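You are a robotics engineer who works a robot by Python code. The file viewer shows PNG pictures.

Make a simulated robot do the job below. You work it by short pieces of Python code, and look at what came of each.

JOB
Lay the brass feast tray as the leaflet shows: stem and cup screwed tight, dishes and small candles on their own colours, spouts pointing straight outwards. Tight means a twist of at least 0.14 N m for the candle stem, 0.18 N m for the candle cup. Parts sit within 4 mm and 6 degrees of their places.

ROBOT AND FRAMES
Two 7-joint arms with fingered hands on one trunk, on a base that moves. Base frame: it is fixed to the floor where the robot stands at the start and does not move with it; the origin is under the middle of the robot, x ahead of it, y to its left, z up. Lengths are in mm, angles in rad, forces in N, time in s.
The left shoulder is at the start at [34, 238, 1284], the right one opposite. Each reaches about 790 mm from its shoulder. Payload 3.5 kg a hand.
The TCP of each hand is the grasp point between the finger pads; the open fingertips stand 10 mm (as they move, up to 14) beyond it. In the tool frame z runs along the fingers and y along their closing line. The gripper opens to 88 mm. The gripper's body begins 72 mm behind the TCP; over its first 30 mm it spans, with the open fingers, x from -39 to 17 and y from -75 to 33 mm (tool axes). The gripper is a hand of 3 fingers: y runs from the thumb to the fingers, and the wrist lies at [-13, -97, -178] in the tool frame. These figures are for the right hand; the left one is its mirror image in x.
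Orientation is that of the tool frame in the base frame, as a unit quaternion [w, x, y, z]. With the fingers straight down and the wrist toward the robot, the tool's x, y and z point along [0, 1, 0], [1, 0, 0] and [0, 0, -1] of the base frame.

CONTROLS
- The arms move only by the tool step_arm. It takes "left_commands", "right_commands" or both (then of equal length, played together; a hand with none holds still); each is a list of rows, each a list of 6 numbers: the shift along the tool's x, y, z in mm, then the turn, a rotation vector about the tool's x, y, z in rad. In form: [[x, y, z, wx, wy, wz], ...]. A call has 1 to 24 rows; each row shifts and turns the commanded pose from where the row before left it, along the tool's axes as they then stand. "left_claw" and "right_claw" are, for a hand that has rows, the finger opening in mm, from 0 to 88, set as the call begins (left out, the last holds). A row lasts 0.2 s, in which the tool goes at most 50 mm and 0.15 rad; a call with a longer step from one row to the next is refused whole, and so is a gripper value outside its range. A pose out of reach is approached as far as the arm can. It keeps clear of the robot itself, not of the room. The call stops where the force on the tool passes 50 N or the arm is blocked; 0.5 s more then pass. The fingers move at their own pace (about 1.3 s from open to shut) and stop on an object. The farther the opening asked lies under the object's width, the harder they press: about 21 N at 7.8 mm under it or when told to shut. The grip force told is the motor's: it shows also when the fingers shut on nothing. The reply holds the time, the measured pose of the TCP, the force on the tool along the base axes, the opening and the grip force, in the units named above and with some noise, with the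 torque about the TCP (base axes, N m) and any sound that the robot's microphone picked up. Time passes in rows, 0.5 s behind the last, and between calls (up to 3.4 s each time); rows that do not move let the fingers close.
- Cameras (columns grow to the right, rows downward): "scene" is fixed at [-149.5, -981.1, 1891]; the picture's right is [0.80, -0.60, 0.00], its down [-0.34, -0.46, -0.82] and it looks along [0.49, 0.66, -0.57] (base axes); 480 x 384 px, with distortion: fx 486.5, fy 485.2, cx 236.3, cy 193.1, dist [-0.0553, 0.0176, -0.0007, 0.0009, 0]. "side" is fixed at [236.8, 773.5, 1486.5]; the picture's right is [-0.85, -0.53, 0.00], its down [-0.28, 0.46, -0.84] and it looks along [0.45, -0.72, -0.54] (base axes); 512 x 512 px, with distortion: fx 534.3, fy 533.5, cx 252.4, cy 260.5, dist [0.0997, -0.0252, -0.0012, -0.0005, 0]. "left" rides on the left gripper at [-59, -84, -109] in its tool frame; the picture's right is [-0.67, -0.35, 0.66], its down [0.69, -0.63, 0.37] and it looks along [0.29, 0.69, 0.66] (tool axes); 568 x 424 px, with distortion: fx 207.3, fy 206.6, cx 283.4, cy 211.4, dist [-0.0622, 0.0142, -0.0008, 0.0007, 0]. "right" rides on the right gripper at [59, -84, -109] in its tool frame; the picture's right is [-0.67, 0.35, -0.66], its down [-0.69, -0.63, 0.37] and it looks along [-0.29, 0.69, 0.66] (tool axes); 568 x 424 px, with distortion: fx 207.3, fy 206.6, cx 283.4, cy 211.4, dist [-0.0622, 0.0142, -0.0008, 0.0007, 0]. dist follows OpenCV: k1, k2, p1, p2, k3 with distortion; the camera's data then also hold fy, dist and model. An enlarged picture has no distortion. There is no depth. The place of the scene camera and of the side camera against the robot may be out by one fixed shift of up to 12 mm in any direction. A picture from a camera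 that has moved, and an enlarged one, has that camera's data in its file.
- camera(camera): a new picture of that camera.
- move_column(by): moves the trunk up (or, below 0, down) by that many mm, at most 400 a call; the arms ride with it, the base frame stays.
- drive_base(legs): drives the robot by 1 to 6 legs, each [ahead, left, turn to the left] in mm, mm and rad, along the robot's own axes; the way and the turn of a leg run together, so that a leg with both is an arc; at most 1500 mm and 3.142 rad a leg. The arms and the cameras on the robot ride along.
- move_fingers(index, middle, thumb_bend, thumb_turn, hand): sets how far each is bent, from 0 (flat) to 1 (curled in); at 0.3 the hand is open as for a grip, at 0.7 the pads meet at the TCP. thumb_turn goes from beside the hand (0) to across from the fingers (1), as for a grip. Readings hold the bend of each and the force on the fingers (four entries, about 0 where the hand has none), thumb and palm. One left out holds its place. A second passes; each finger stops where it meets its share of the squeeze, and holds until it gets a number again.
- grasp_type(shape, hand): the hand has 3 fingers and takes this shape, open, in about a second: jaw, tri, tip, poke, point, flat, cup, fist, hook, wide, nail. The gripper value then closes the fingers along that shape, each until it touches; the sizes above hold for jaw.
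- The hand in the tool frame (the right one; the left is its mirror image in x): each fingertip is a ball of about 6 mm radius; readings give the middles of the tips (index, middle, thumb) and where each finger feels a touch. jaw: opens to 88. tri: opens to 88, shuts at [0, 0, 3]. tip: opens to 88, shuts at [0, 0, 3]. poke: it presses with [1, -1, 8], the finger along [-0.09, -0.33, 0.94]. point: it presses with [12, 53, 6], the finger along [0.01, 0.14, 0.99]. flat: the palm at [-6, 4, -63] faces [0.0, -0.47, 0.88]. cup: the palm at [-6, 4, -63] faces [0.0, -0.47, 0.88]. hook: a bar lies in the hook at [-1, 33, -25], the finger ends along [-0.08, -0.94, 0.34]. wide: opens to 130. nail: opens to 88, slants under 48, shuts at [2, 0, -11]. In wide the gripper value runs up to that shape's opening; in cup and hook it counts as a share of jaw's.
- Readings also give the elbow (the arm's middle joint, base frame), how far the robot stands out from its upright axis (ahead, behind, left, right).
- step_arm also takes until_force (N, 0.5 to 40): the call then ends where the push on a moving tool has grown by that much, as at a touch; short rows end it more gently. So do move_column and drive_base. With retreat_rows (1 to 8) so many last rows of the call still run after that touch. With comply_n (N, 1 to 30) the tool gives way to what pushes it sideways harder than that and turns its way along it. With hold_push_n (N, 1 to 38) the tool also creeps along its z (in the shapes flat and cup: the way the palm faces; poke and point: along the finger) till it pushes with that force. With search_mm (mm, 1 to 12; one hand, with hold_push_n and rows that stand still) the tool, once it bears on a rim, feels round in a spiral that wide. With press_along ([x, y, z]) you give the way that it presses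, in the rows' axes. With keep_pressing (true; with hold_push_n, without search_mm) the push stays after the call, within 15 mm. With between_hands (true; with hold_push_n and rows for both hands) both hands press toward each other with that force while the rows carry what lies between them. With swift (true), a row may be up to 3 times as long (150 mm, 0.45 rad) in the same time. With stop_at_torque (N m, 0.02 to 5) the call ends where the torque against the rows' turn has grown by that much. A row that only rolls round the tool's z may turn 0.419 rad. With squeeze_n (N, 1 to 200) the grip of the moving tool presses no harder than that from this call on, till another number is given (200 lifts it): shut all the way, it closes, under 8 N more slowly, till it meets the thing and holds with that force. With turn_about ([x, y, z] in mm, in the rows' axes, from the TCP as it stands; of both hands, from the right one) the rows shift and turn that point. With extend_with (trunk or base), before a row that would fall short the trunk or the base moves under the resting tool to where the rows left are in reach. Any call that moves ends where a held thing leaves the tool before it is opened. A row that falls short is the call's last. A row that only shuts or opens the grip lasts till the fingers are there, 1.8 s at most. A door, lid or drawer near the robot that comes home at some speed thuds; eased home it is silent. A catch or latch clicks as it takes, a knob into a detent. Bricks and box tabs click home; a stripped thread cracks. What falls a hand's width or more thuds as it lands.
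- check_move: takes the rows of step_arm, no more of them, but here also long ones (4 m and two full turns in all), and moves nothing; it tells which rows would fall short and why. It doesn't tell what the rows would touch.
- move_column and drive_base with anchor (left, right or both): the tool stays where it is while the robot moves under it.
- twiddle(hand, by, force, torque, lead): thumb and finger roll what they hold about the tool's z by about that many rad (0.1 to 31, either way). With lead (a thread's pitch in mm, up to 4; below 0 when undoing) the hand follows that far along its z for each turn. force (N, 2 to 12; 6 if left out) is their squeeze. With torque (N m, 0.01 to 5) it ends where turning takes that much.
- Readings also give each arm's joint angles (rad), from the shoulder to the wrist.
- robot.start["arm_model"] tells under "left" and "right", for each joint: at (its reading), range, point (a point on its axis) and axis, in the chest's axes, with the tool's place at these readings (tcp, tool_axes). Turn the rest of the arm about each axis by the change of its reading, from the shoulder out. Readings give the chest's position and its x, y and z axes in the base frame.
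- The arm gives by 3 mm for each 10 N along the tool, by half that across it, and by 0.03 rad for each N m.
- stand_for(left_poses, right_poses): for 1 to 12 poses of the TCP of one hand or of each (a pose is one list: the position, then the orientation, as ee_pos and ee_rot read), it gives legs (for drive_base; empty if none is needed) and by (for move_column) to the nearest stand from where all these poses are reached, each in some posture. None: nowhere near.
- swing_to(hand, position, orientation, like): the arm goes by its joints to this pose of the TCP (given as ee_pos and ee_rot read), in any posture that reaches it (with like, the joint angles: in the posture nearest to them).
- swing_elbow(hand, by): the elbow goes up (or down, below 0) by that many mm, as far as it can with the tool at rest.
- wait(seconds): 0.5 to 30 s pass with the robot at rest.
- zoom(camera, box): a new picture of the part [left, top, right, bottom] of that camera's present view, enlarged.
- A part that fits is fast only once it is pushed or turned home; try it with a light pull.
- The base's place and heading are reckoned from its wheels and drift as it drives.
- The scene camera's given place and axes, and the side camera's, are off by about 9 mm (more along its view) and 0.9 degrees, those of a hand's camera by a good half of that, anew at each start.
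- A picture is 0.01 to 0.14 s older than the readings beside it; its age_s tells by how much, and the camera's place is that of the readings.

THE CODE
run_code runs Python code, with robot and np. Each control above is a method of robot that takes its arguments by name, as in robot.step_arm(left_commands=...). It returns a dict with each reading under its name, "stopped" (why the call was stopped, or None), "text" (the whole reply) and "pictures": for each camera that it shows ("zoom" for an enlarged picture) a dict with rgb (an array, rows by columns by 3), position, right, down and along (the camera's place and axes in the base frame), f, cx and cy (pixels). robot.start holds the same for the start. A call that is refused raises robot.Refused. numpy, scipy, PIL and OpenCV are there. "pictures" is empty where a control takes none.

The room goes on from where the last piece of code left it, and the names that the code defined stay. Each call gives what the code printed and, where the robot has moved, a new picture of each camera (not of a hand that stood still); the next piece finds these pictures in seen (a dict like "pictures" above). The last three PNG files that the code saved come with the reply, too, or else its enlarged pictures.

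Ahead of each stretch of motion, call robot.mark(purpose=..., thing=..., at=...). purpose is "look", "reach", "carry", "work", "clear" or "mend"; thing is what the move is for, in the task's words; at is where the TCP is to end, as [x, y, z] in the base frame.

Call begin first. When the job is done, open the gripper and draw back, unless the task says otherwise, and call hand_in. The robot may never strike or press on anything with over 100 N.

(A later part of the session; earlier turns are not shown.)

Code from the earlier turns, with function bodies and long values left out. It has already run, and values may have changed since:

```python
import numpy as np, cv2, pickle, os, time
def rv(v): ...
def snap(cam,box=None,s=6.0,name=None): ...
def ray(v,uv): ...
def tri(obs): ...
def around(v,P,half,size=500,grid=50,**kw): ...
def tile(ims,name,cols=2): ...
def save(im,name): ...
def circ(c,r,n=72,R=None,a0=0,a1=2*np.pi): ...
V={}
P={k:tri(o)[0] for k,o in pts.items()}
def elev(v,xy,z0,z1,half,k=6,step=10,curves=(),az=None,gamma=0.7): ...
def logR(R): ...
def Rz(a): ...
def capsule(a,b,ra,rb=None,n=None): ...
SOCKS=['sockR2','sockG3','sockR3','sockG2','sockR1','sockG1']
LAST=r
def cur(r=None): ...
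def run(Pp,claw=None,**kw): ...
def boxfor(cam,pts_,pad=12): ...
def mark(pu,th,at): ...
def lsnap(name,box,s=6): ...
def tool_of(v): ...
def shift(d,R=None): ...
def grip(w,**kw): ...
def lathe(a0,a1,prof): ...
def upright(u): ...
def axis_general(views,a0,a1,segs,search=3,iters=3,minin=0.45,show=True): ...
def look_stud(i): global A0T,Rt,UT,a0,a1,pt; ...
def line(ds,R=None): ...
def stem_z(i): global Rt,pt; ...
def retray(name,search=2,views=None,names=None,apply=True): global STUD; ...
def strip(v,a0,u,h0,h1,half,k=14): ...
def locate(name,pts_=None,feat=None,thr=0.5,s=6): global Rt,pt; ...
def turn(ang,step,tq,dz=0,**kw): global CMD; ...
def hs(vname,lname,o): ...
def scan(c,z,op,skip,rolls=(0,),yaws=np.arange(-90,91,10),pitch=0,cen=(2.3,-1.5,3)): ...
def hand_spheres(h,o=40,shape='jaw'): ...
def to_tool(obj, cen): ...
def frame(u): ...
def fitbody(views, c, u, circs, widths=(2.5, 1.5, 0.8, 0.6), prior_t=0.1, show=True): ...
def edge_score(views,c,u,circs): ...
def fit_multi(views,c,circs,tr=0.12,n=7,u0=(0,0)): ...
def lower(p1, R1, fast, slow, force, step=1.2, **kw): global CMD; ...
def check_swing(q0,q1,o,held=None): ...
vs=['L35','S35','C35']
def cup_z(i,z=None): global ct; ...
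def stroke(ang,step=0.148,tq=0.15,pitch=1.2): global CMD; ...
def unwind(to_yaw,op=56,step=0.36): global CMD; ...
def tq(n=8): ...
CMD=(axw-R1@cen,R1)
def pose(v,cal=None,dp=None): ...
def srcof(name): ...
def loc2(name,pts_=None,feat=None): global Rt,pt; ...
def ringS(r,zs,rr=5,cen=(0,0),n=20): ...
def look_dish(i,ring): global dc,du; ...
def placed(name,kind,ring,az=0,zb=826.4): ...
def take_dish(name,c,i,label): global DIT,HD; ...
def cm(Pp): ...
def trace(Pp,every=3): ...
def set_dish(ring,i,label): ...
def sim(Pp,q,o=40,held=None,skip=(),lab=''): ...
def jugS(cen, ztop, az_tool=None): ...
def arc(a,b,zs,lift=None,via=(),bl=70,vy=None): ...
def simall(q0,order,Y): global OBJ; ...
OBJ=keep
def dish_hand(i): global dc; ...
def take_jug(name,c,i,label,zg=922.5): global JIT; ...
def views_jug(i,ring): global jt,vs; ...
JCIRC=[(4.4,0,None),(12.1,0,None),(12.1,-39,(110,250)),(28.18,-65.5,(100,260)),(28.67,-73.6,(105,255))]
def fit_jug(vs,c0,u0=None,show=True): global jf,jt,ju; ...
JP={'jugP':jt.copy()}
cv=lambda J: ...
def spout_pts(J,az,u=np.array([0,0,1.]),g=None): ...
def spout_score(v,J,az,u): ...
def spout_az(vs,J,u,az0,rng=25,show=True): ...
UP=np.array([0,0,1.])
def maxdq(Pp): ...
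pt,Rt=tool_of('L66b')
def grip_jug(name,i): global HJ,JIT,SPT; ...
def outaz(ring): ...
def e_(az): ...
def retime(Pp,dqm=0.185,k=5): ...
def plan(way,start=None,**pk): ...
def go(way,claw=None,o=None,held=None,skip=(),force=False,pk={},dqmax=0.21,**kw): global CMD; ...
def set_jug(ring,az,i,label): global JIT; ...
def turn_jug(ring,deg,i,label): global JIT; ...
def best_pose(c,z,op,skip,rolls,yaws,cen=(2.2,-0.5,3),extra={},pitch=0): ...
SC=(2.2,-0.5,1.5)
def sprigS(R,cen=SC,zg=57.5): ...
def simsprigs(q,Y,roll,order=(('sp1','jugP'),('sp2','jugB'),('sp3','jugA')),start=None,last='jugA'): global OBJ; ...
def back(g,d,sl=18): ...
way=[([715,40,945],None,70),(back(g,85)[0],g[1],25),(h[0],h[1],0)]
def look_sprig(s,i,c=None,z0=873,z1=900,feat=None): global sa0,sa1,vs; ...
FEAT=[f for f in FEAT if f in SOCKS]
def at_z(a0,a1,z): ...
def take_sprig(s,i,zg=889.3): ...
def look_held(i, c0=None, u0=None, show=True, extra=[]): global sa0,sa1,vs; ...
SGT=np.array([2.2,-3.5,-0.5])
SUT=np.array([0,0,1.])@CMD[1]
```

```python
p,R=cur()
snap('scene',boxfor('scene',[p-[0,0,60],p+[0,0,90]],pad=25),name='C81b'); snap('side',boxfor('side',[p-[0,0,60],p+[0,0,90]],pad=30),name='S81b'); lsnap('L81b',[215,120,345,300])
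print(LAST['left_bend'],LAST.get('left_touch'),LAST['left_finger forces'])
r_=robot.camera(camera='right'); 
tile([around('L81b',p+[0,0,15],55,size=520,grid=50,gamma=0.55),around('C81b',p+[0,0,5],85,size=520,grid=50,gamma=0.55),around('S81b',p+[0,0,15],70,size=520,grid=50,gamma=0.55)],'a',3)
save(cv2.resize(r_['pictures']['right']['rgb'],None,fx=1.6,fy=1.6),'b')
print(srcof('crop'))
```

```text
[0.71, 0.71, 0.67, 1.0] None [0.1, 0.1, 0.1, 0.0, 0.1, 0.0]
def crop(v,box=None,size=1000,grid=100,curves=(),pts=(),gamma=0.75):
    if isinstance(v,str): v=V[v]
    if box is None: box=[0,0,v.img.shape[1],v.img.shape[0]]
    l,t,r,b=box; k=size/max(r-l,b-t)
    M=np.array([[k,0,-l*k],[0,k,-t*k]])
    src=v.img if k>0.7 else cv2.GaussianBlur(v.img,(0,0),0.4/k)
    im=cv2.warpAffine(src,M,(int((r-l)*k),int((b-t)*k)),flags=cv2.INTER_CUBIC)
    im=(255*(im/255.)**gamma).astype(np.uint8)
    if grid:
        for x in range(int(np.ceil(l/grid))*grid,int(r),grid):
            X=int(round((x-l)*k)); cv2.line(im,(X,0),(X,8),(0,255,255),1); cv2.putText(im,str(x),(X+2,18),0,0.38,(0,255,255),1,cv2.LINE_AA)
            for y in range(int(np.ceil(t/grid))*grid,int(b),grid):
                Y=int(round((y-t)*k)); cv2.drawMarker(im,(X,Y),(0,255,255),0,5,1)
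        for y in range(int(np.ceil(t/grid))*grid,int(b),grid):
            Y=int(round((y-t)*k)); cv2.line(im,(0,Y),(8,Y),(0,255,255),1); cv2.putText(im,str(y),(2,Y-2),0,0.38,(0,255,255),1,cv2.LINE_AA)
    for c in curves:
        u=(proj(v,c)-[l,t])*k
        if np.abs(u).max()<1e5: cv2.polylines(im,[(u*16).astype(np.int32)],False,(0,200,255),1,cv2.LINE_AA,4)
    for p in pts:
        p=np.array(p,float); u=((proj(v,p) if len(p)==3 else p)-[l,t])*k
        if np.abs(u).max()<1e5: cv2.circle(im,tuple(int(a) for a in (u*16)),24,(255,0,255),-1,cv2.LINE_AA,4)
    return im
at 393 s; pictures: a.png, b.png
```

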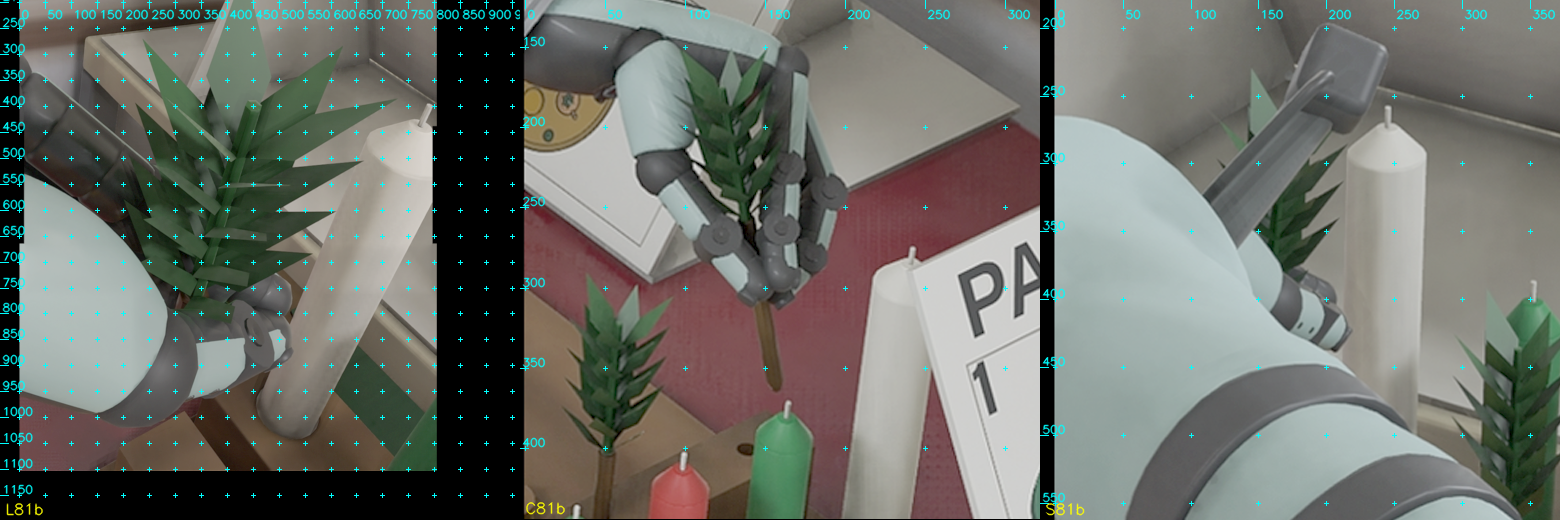

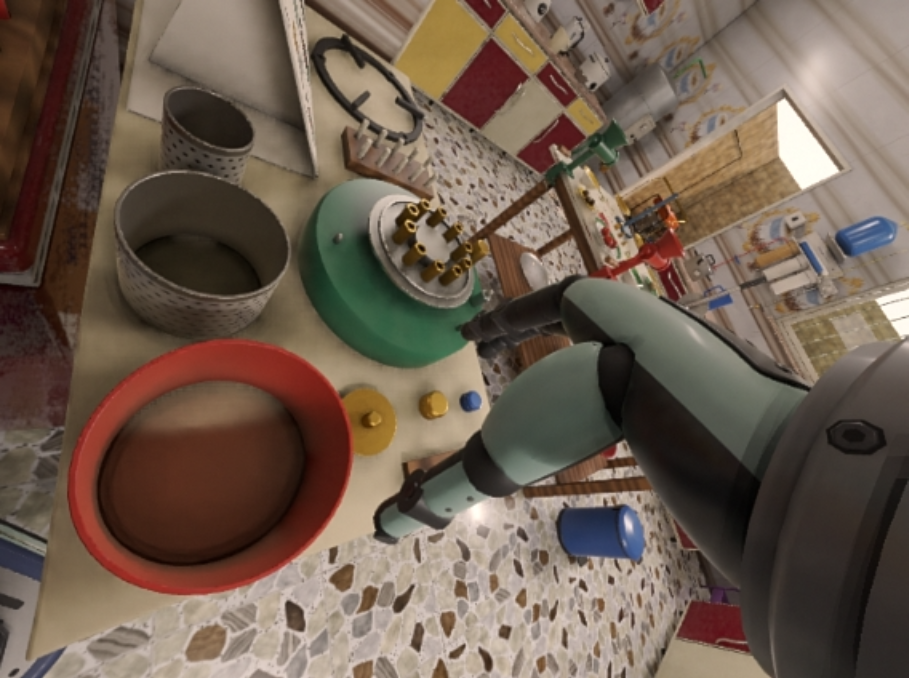

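```python
def line2(obs):
    # obs: (view, uv0, uv1) -> 3D line as point, direction
    Ns=[];ds=[]
    for v,a,b in obs:
        C,d0=ray(V[v],a); _,d1=ray(V[v],b); n=np.cross(d0,d1); n/=np.linalg.norm(n); Ns.append(n); ds.append(n@C)
    Ns=np.array(Ns); u=np.linalg.svd(Ns)[2][-1]; u*=np.sign(u[2]); p0=np.linalg.lstsq(np.r_[Ns,[u]],np.r_[ds,u@cur()[0]],rcond=None)[0]
    return p0,u,np.degrees(np.arccos(abs(Ns[0]@Ns[1])))
def on_line(p0,u,v,uv):
    C,d=ray(V[v],uv); s=np.linalg.lstsq(np.c_[u,-d],C-p0,rcond=None)[0]; return s[0]
p0,u,ang=line2([('L81b',(447,395),(345,765)),('C81b',(139,255),(157,362))]); print(p0,u,ang)
sf=on_line(p0,u,'C81b',(157.5,365)); st=on_line(p0,u,'L81b',(447,395)); print('foot',sf,'top',st)
pt,Rt=tool_of('L81b'); print('in tool: point',(p0-pt)@Rt,'dir',u@Rt,'foot',p0+u*sf)
cv=lathe(p0+u*sf,p0+u*(sf+1),[(2.75,5),(2.75,35),(2.75,70),(1.5,st-sf)])
tile([around('L81b',p+[0,0,15],50,size=520,grid=0,gamma=0.55,curves=cv),around('C81b',p+[0,0,5],75,size=520,grid=0,gamma=0.55,curves=cv),around('S81b',p+[0,0,25],60,size=520,grid=0,gamma=0.55,curves=cv)],'a',3)
```

```text
[ 791.01 -120.01  944.84] [-0.15  0.16  0.98] 79.74395510407707
foot -57.52548365417577 top 67.57627008734583
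in tool: point [  9.3   -3.03 -10.57] dir [-0.77 -0.19 -0.61] foot [ 799.72 -129.33  888.75]
at 393 s; pictures: a.png
```

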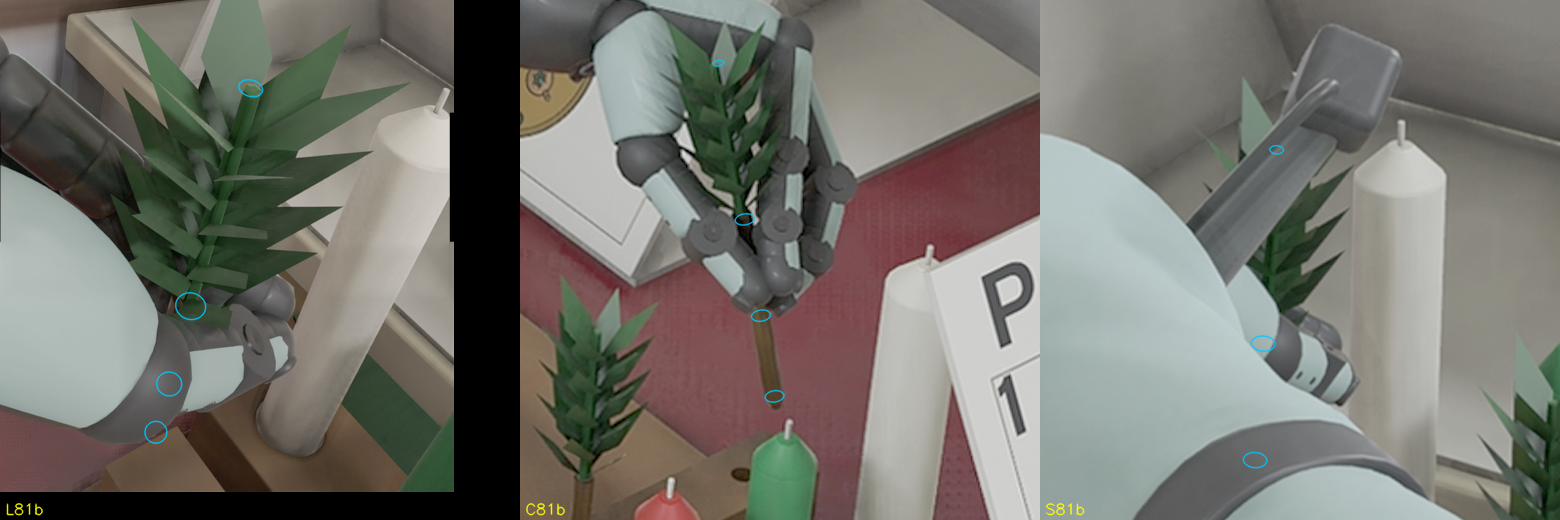

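```python
OBJ.pop('sp3')
SF=(p0+u*sf-pt)@Rt; SU=u@Rt; print(SF,SU)
HS=np.vstack([capsule(SF+SU*a,SF+SU*b_,r_) for a,b_,r_ in((3,70,3),(76,82,10),(96,120,18))])
for yy in (5,12,20):
    R1=Rz(np.radians(yy+18))@CMD[1]; u1=R1@SU; off=CMD[0]-pt
    p1=JP['jugP']+u1*12-R1@SF+off
    way=[(CMD[0]+[0,45,25],None,40),(np.r_[p1[0]+5,120,p1[2]+12],None,90),(p1+[0,-20,10],R1,20),(p1,R1,0)]
    pk=dict(vmax=28,acc=4.5); Pp=plan(way,**pk); q=sim(Pp,LAST['left_joint angles'],8,None); sim(Pp[3:-3],LAST['left_joint angles'],8,HS)
    Rc=upright(u1); R2=Rc@R1; p2=JP['jugP']-[0,0,35]-R2@SF+off
    sim([(p1,R1),(p2,R2)],q,26,None,lab='final'); print(np.round(p1),np.round(p2),R2[:,2])
```

```text
[53.42  8.14 24.62] [-0.77 -0.19 -0.61]
         n23 ok=1 {'hand': (27, 'big', 0), 'arm': (60, 'cup', 13), 'held': (999,)} lim (0.73, 2) |q6|>1.07 dq 0.06 elb [ 388.  378. 1047.] [-0.2  0.6  1.   1.4  1.9 -1.4  0.5]
         n17 ok=1 {'hand': (38, 'sp2', 0), 'arm': (60, 'cup', 10), 'held': (18, 'jugP', 17)} lim (0.75, 2) |q6|>1.11 dq 0.06 elb [ 385.  375. 1044.] [-0.2  0.6  1.   1.5  1.9 -1.4  0.6]
final    n1 ok=1 {'hand': (9, 'jugP', 1), 'arm': (73, 'pot', 1), 'held': (999,)} lim (0.9, 1) |q6|>1.39 dq 0.14 elb [ 415.  379. 1061.] [-0.2  0.7  0.9  1.3  1.8 -1.4  0.6]
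[ 770.  315. 1000.] [784. 308. 953.] [-0.04 -0.79 -0.61]
         n23 ok=1 {'hand': (27, 'big', 0), 'arm': (63, 'cup', 13), 'held': (999,)} lim (0.73, 2) |q6|>1.07 dq 0.07 elb [ 370.  371. 1036.] [-0.3  0.5  1.   1.5  1.8 -1.3  0.6]
         n17 ok=1 {'hand': (38, 'sp2', 0), 'arm': (63, 'cup', 10), 'held': (18, 'jugP', 17)} lim (0.75, 2) |q6|>1.11 dq 0.07 elb [ 369.  368. 1033.] [-0.3  0.5  1.   1.6  1.7 -1.3  0.7]
final    n1 ok=1 {'hand': (9, 'jugP', 1), 'arm': (86, 'pot', 1), 'held': (999,)} lim (0.88, 1) |q6|>1.27 dq 0.16 elb [ 399.  376. 1051.] [-0.2  0.6  0.9  1.4  1.7 -1.3  0.7]
[ 771.  313. 1000.] [786. 308. 953.] [ 0.05 -0.79 -0.61]
         n23 ok=1 {'hand': (27, 'big', 0), 'arm': (68, 'cup', 13), 'held': (999,)} lim (0.72, 4) |q6|>1.07 dq 0.07 elb [ 354.  362. 1025.] [-0.3  0.5  1.   1.6  1.6 -1.2  0.7]
         n17 ok=1 {'hand': (38, 'sp2', 0), 'arm': (68, 'cup', 10), 'held': (18, 'jugP', 17)} lim (0.72, 4) |q6|>1.10 dq 0.07 elb [ 354.  358. 1022.] [-0.3  0.5  1.   1.7  1.5 -1.2  0.8]
final    n1 ok=1 {'hand': (9, 'jugP', 1), 'arm': (80, 'cup', 1), 'held': (999,)} lim (0.87, 2) |q6|>1.16 dq 0.17 elb [ 384.  369. 1039.] [-0.2  0.6  0.9  1.5  1.5 -1.2  0.9]
[ 772.  312. 1000.] [787. 309. 953.] [ 0.16 -0.77 -0.61]
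at 393 s; pictures: none, as the robot has not moved
```

```python
R1=Rz(np.radians(12+18))@CMD[1]; u1=R1@SU; off=CMD[0]-pt
p1=JP['jugP']+u1*14-R1@SF+off
way=[(CMD[0]+[0,45,25],None,40),(np.r_[p1[0]+5,120,p1[2]+12],None,90),(p1+[0,-20,10],R1,20),(p1,R1,0)]
mark('carry','sprig',list(np.round(p1+[14,-5,-47])))
r=go(way,pk=dict(vmax=28,acc=4.5))
def views_sprig(i,j):
    global vs
    p,R=cur(); A=p+R@SF; B=A+R@SU*125
    loc2('L%d'%i,pts_=[A-[0,0,15],(A+B)/2,B],feat=SOCKS)
    snap('scene',boxfor('scene',[A-[0,0,25],B],pad=16),name='C%d'%i); snap('side',boxfor('side',[A-[0,0,25],B],pad=22),name='S%d'%i); vs=['L%d'%i,'C%d'%i,'S%d'%i]
    A=pt+Rt@SF; cv=lathe(A,A+Rt@SU,[(2.75,5),(2.75,35),(2.75,70),(1.5,125)])+[circ(JP[j],4.4),circ(JP[j],12.1)]
    tile([around(v,A+Rt@SU*50,80,size=520,grid=0,gamma=0.6,curves=cv) for v in vs],'a',3)
views_sprig(82,'jugP')
```

```text
rows 23 ik True {'hand': (28.1, 'big', 'row0', 42), 'arm': (64.8, 'cup', 'row13', 1), 'held': (999,)} end elbow [ 370.03  371.96 1036.21] q [-0.27  0.54  1.05  1.52  1.78 -1.28  0.6 ]
   max dq 0.07
t 397.8 stop: None | p [ 766.7  313.6 1005.5] yaw 11.9 zaxis [ 176.3  -828.8  -531.05] | F [0.5, 0.1, 0.1] T [0.01, -0.01, -0.01] | open 0.0 grip 3.7 [0.1, 0.0, 0.0, 0.0, 0.0, 0.0]
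   tips [[-4.2, 0.5, 2.4], [10.4, 3.3, 2.2], [1.2, -7.3, 1.8]] elbow [367.0, 369.9, 1037.3] q [-0.271, 0.534, 1.059, 1.545, 1.778, -1.293, 0.611] chest [106.5, 49.4, 1272.5]
   !! left joints allow a turn about the tool's z of: [1.396, -2.269]
   err [-3.53  0.05  3.19] [ 2.   -3.03 -1.96]
L82 n,med,max,dp: 15 0.08 0.3 [ 0.75 -0.98  0.14] [ 0.01  0.35 -0.91] ['sockR2', 'sockR1', 'sockG1']
   tool [ 767.71  313.22 1004.96] z [ 174.05 -829.33 -530.96] read-tool [-1.01  0.38  0.54] cmd-tool [ 2.52  0.33 -2.65]
at 398 s; pictures: scene, left, side, a.png
```

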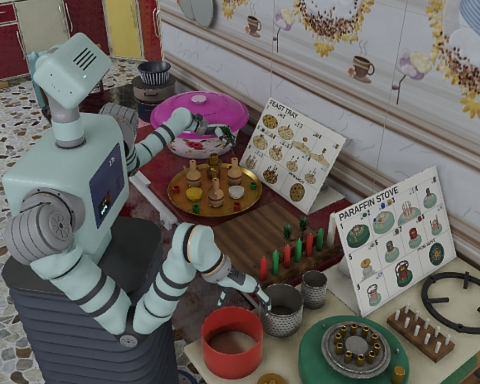

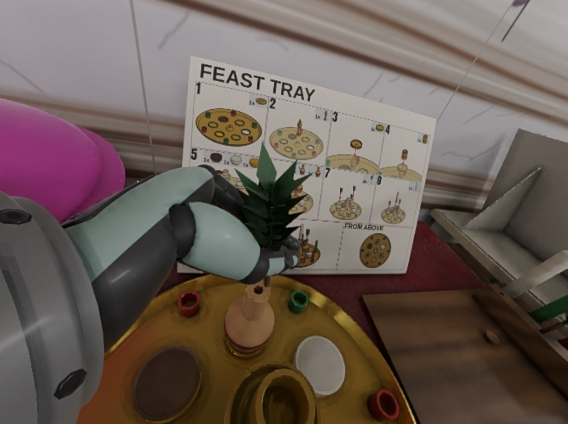

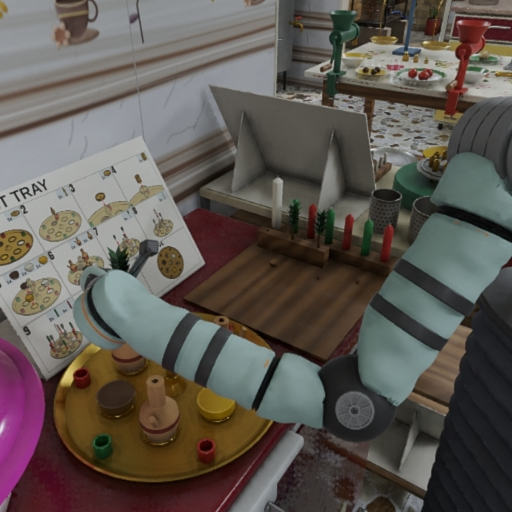

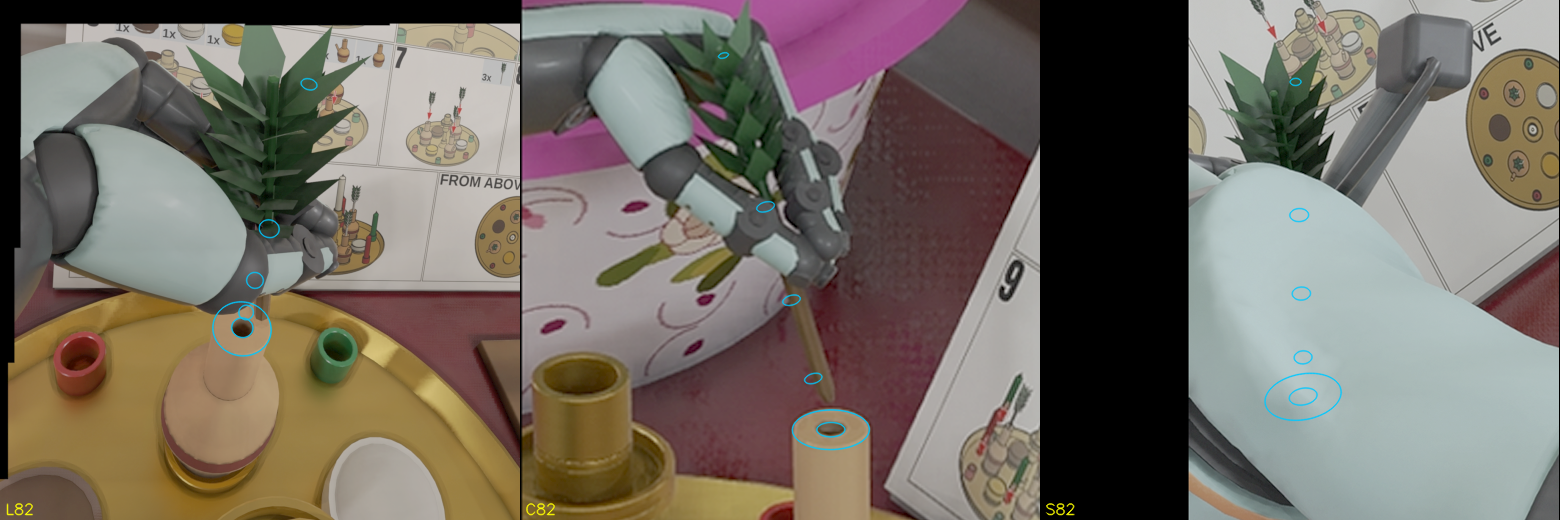

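```python
A=pt+Rt@SF
tile([around('L82',A+[0,0,3],22,size=520,grid=25,gamma=0.6),around('C82',A+[3,0,5],30,size=520,grid=25,gamma=0.6),around('L82',A+Rt@SU*100,30,size=520,grid=50,gamma=0.5),
      around('C82',A+Rt@SU*95,45,size=520,grid=25,gamma=0.5),around('S82',A+Rt@SU*105,40,size=520,grid=25,gamma=0.5)],'a',3)
```

```text
at 398 s; pictures: a.png
```

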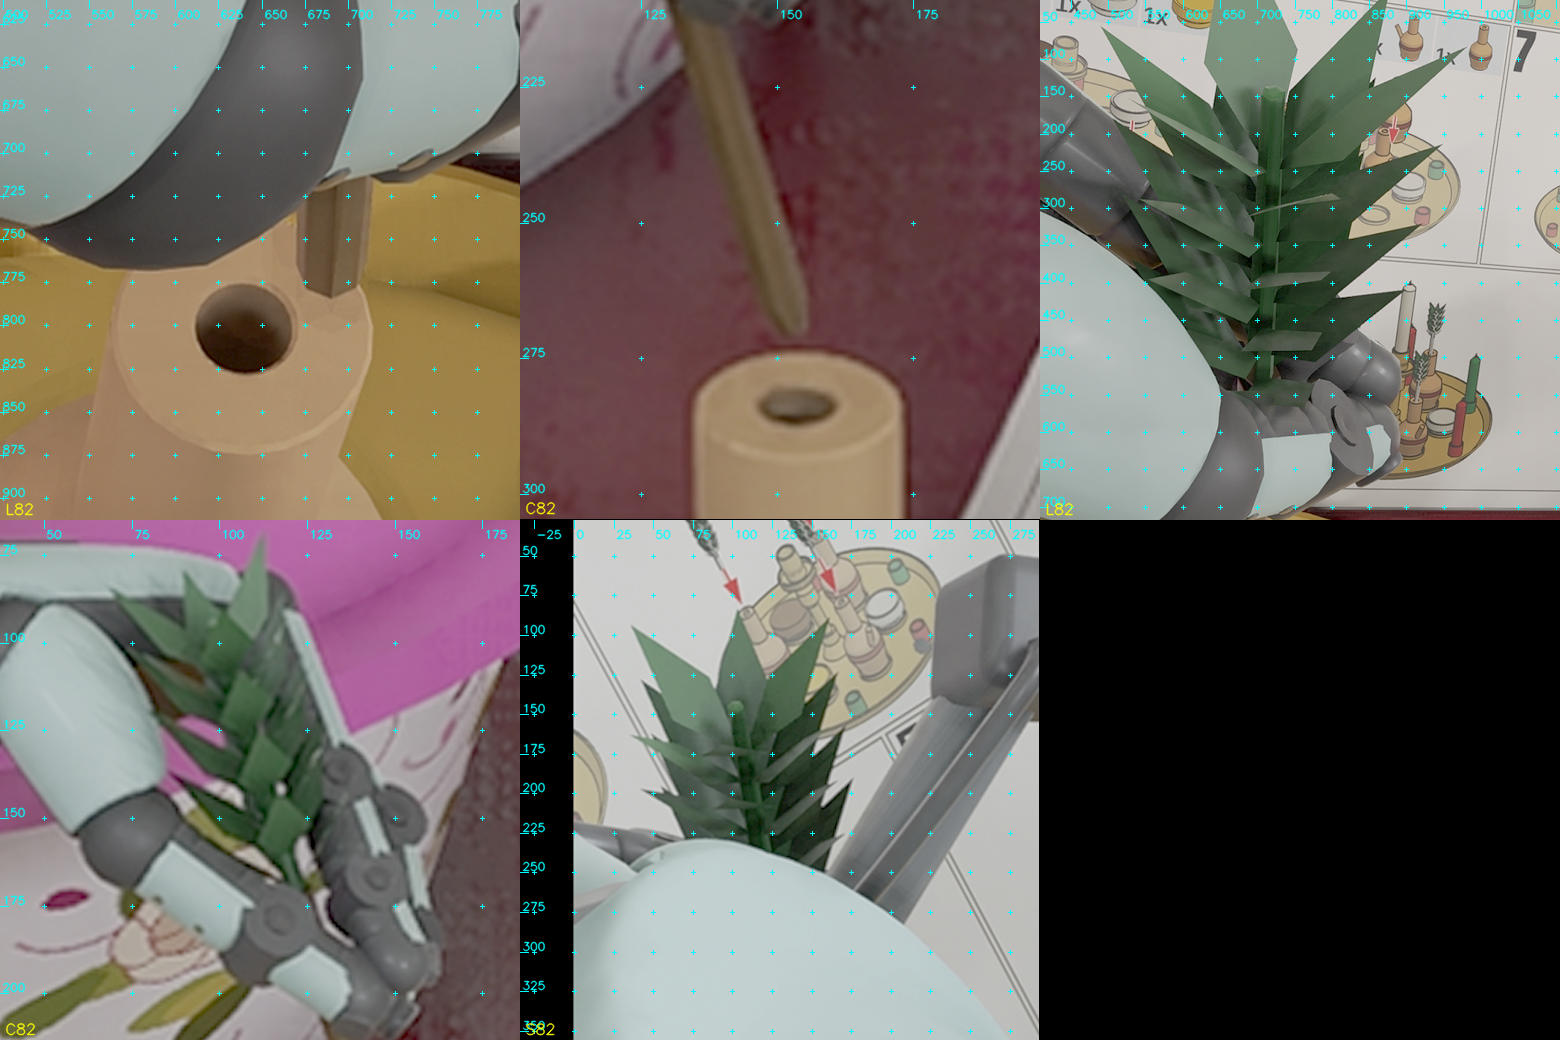

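```python
p0,u,ang=line2([('L82',(720,147),(691.5,745)),('C82',(136.5,220),(152.3,268)),('S82',(102.5,145),(119,235))]); print(p0,u,ang)
top_=tri([('L82',(720,147)),('S82',(102.5,145))]); print(top_)
sf=on_line(p0,u,'C82',(152.8,270)); A=p0+u*sf; B=p0+u*on_line(p0,u,'L82',(720,147)); print(A,B,np.linalg.norm(B-A))
sa0,sa1=axis_general(vs,A,B,{'L82':[(5,22,2.6),(85,122,1.5)],'C82':[(6,34,2.6)],'S82':[(95,122,1.5)]},search=1.2,minin=0.3)
uu=(sa1-sa0)/np.linalg.norm(sa1-sa0); print('foot off hole',sa0-JP['jugP'],'lean',np.degrees(np.arccos(uu[2])))
cv=lathe(sa0,sa1,[(1.5,0),(2.75,5),(2.75,35),(2.75,70),(1.5,125)])
tile([around(v,(sa0+sa1)/2,75,size=520,grid=0,gamma=0.55,curves=cv) for v in vs],'a',3)
```

```text
[ 762.19  325.55 1002.33] [-0.2   0.18  0.96] 70.93475988813191
(array([ 749.93,  337.19, 1067.1 ]), array([0., 0.]))
[773.67 315.12 946.72] [ 748.67  337.83 1067.81] 125.7088897341267
   L82 (5, 22, 2.6) off [-0.06  0.07] dr 0.01 inl 0.83 
   L82 (85, 122, 1.5) off [ 0.1  -0.15] dr 0.08 inl 0.50 
   C82 (6, 34, 2.6) off [-0.09  0.12] dr 0.21 inl 0.98 
   S82 (95, 122, 1.5) off [-0.15  0.12] dr -0.17 inl 0.56 
   axis [774.28 315.27 946.82] [ 749.68  337.51 1068.07] dir [-195.67  176.92  964.58]
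foot off hole [-4.16 -5.47 14.83] lean 15.295264440725385
at 398 s; pictures: a.png
```

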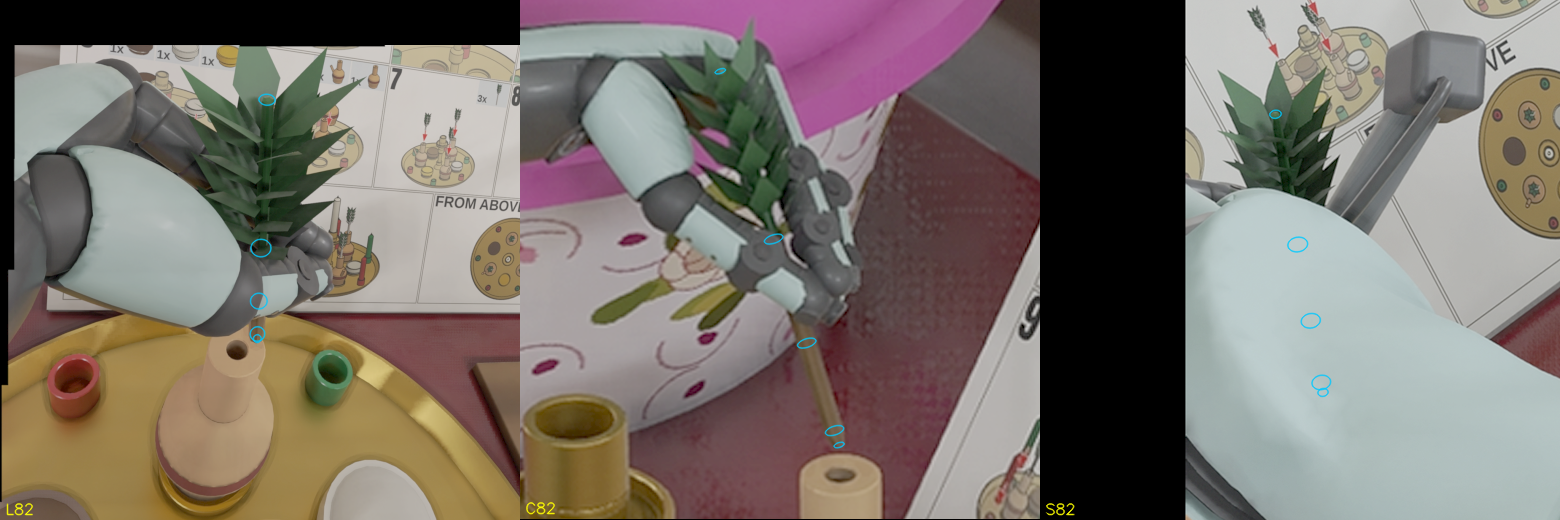

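```python
SF=(sa0-pt)@Rt; SU=uu@Rt; J=JP['jugP']
d1=J+[0,0,5]-sa0; d2=J+[0.6,-0.55,-6.5]-sa0
mark('carry','sprig',list(np.round(CMD[0]+d2)))
r=go([shift(d1)+(3,),shift(d2)+(0,)],pk=dict(vmax=4,acc=1.5,v0=1,v1=1))
views_sprig(83,'jugP')
def fit_sprig(segs,search=3):
    global sa0,sa1,uu
    A=pt+Rt@SF; sa0,sa1=axis_general(vs,A,A+Rt@SU*125.7,{v:segs[v[0]] for v in vs},search=search,minin=0.3); uu=(sa1-sa0)/125.7
    print('foot',sa0,'axis at the rim off hole',at_z(sa0,sa1,932)-J,'lean',np.degrees(np.arccos(uu[2])))
    cv=lathe(sa0,sa1,[(1.5,0),(2.75,15),(2.75,35),(2.75,70),(1.5,125)])
    tile([around(v,(sa0+sa1)/2-[0,0,10],75,size=520,grid=0,gamma=0.55,curves=cv) for v in vs],'a',3)
fit_sprig({'L':[(8,22,2.6),(85,122,1.5)],'C':[(9,34,2.75)],'S':[(95,122,1.5)]})
```

```text
rows 8 ik True {'hand': (32.8, 'jugP', 'row8', 66), 'arm': (87.9, 'pot', 'row8', 0), 'held': (999,)} end elbow [ 376.39  363.42 1031.38] q [-0.23  0.53  1.06  1.44  1.78 -1.28  0.52]
   max dq 0.02
t 399.5 stop: None | p [772.1 319.4 983.5] yaw 11.9 zaxis [ 176.3  -828.8  -531.05] | F [1.4, -0.3, 0.4] T [0.03, -0.01, 0.02] | open 0.0 grip 3.5 [0.0, 0.1, 0.0, 0.0, 0.0, 0.1]
   tips [[-4.2, 0.5, 2.4], [10.4, 3.3, 2.2], [1.2, -7.3, 1.8]] elbow [375.3, 367.4, 1032.3] q [-0.243, 0.529, 1.061, 1.459, 1.789, -1.285, 0.525] chest [106.5, 49.4, 1272.5]
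   !! left joints allow a turn about the tool's z of: [1.222, -2.269]
   err [-2.89  0.93  2.52] [ 2.   -3.03 -1.96]
L83 n,med,max,dp: 14 0.15 0.2 [ 0.25 -0.34 -0.12] [-0.19  0.83 -1.6 ] ['sockR2', 'sockR1', 'sockG1']
   tool [772.52 318.63 983.84] z [ 174.01 -829.22 -531.14] read-tool [-0.42  0.77 -0.34] cmd-tool [ 2.47 -0.16 -2.86]
   L83 (8, 22, 2.6) off [-0.01  0.04] dr 0.06 inl 0.62 
   L83 (85, 122, 1.5) off [0.24 0.02] dr -0.08 inl 0.52 
   C83 (9, 34, 2.75) off [-0.14  0.16] dr 0.05 inl 0.98 
   S83 (95, 122, 1.5) off [-0.11  0.21] dr -0.10 inl 0.54 
   axis [779.25 320.46 925.78] [ 754.5   342.88 1046.96] dir [-196.95  178.42  964.04]
foot [779.25 320.46 925.78] axis at the rim off hole [-0.45  0.87  0.02] lean 15.411484457879473
at 400 s; pictures: scene, left, side, a.png
```

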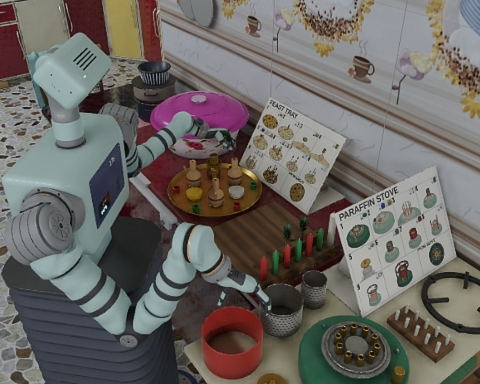

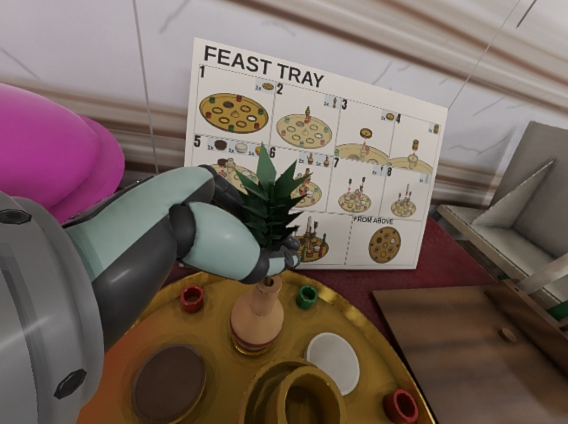

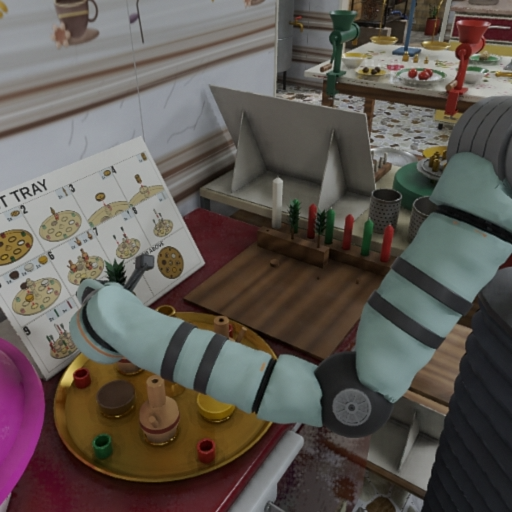

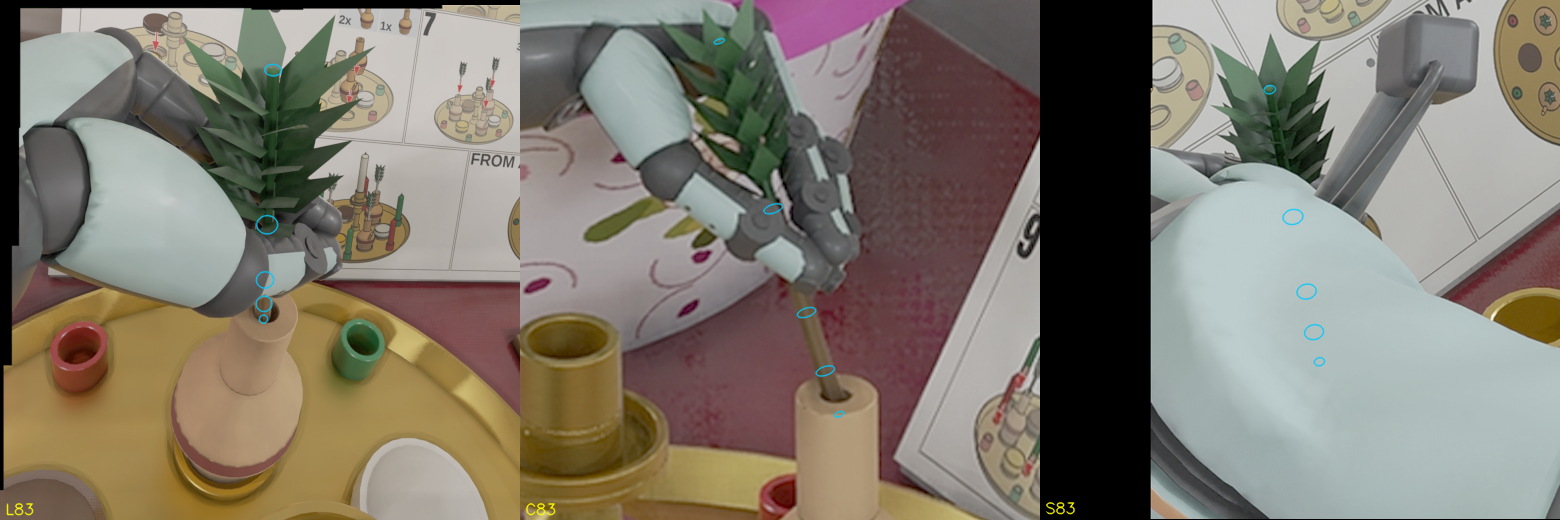

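```python
SF=(sa0-pt)@Rt; SU=uu@Rt; off=CMD[0]-pt; dR=CMD[1]@Rt.T; w=logR(upright(uu)); Pp=[CMD]
e0=at_z(sa0,sa1,929)-np.r_[J[:2],929]
for fr,dep in [(0.06,6.5),(0.18,7.5),(0.33,8.5),(0.48,9.5),(0.63,11),(0.77,13),(0.88,16),(0.95,20),(1,24),(1,28),(1,31),(1,32)]:
    R_=rv(w*fr)@Rt; u_=R_@SU; piv=np.r_[J[:2],932-dep/2]+e0*max(0,1-2*fr); foot=piv-u_*dep/2
    Pp.append((foot-R_@SF+off,dR@R_))
sim(Pp,LAST['left_joint angles'],8,None); print(np.round([p for p,_ in Pp],1))
mark('work','sprig',list(np.round(Pp[-1][0])))
r=run(Pp,until_force=4); CMD=Pp[-1] if not r['stopped'] else cur()
views_sprig(84,'jugP'); fit_sprig({'L':[(85,122,1.5)],'C':[(34,44,2.75),(70,90,1.5)],'S':[(95,122,1.5)]})
```

```text
n12 ok=1 {'hand': (6, 'jugP', 12), 'arm': (87, 'cup', 12), 'held': (999,)} lim (0.9, 1) |q6|>1.28 dq 0.05 elb [ 398.  378. 1051.] [-0.2  0.6  0.9  1.4  1.6 -1.3  0.7]
[[775.  318.5 981. ]
 [775.6 317.9 980.9]
 [777.  316.5 979.9]
 [778.6 314.9 978.9]
 [780.2 313.3 977.7]
 [781.9 311.8 976. ]
 [783.4 310.4 973.7]
 [784.5 309.4 970.5]
 [785.2 308.7 966.3]
 [785.7 308.3 962.1]
 [785.7 308.3 958.1]
 [785.7 308.3 955.1]
 [785.7 308.3 954.1]]
t 402.2 stop: None | p [783.  309.1 955.9] yaw 12.9 zaxis [  52.77 -720.81 -691.12] | F [-0.3, 0.0, -0.7] T [-0.03, 0.0, -0.03] | open 0.0 grip 3.8 [0.0, 0.0, 0.0, 0.1, 0.0, 0.0]
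   tips [[-4.2, 0.5, 2.4], [10.4, 3.3, 2.2], [1.2, -7.3, 1.8]] elbow [393.5, 380.6, 1051.0] q [-0.243, 0.639, 0.916, 1.45, 1.58, -1.335, 0.759] chest [106.7, 49.4, 1272.2]
   !! left joints allow a turn about the tool's z of: [1.222, -2.094]
   err [-2.71  0.8   1.79] [-2.52 -1.33 -1.13]
L84 n,med,max,dp: 9 0.21 0.4 [ 0.01 -0.63  0.86] [ 1.21  0.8  -0.57] ['sockR2', 'sockR1', 'sockG1']
   tool [783.31 308.12 956.57] z [  50.76 -720.32 -691.79] read-tool [-0.31  0.98 -0.67] cmd-tool [ 2.4   0.18 -2.46]
   L84 (85, 122, 1.5) off [-0.03 -0.  ] dr 0.09 inl 0.58 
   C84 (34, 44, 2.75) off [-0.68  0.61] dr -0.01 inl 0.65 
   C84 (70, 90, 1.5) off [ 1.18 -0.69] dr -0.18 inl 0.35 
   S84 (95, 122, 1.5) off [0.65 0.5 ] dr -0.01 inl 0.00 X
   axis [778.17 321.05 899.56] [ 778.98  320.24 1025.26] dir [  6.49  -6.48 999.96]
foot [778.17 321.05 899.56] axis at the rim off hole [-0.06  0.11  0.02] lean 0.5253636368402824
at 402 s; pictures: scene, left, side, a.png
```

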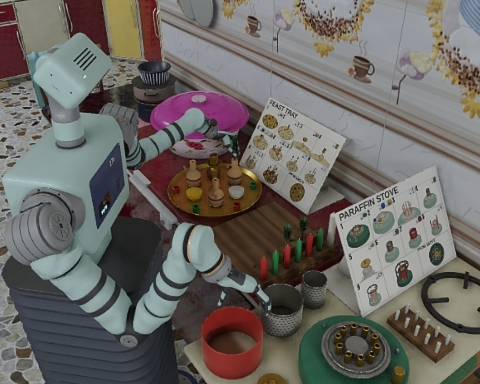

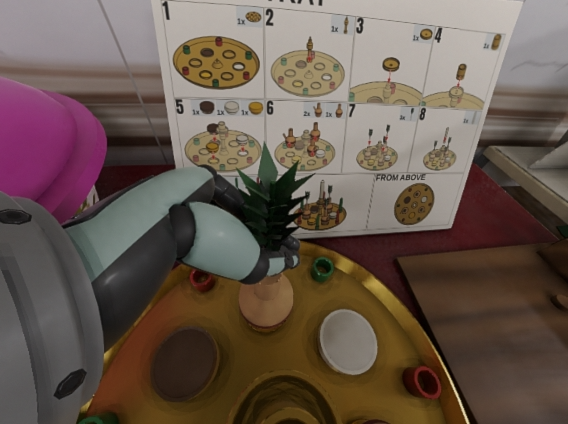

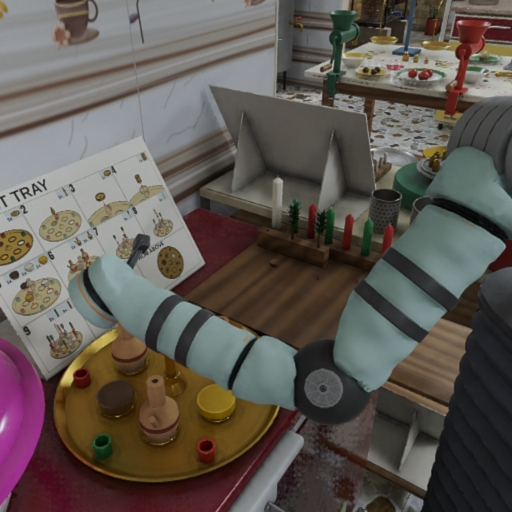

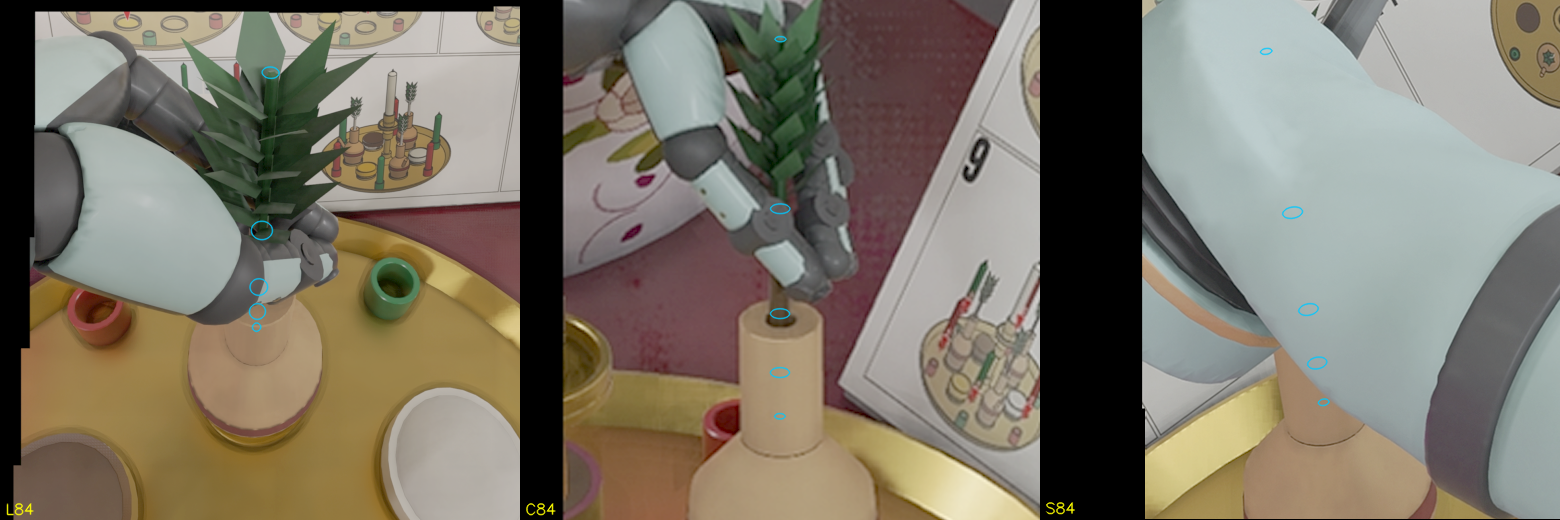

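```python
mark('clear','sprig',list(np.round(back(CMD,45)[0])))
r=grip(44)
SF=(sa0-pt)@Rt; SU=uu@Rt
views_sprig(85,'jugP')
tile([elev('C85',J,915,1045,28,k=6),elev('L85',J,915,1045,28,k=6),around('C85',J-[0,0,45],75,size=780,grid=0,curves=lathe(J,J+UP,[(r_,h_) for r_,h_,_ in JCIRC]))],'a',3)
```

```text
t 403.4 stop: None | p [782.9 309.1 955.9] yaw 12.9 zaxis [  52.77 -720.81 -691.12] | F [0.2, 0.3, 0.2] T [-0.03, 0.03, -0.02] | open 43.8 grip 0.1 [0.0, 0.0, 0.0, 0.1, 0.0, 0.0]
   tips [[-4.3, 27.8, 4.1], [10.3, 27.8, 3.3], [-0.9, -29.2, 2.3]] elbow [393.5, 380.6, 1051.0] q [-0.243, 0.639, 0.916, 1.45, 1.58, -1.335, 0.759] chest [106.7, 49.4, 1272.2]
    left_mean force: [0.39, -0.19, -0.08]
   !! left joints allow a turn about the tool's z of: [1.222, -2.094]
L85 n,med,max,dp: 8 0.2 0.3 [-0.05 -0.61  0.96] [ 1.43  0.65 -0.51] ['sockR1', 'sockG1']
   tool [783.16 308.13 956.66] z [  50.84 -720.12 -691.98] read-tool [-0.26  0.97 -0.76] cmd-tool [ 2.55  0.17 -2.55]
at 403 s; pictures: scene, left, side
```

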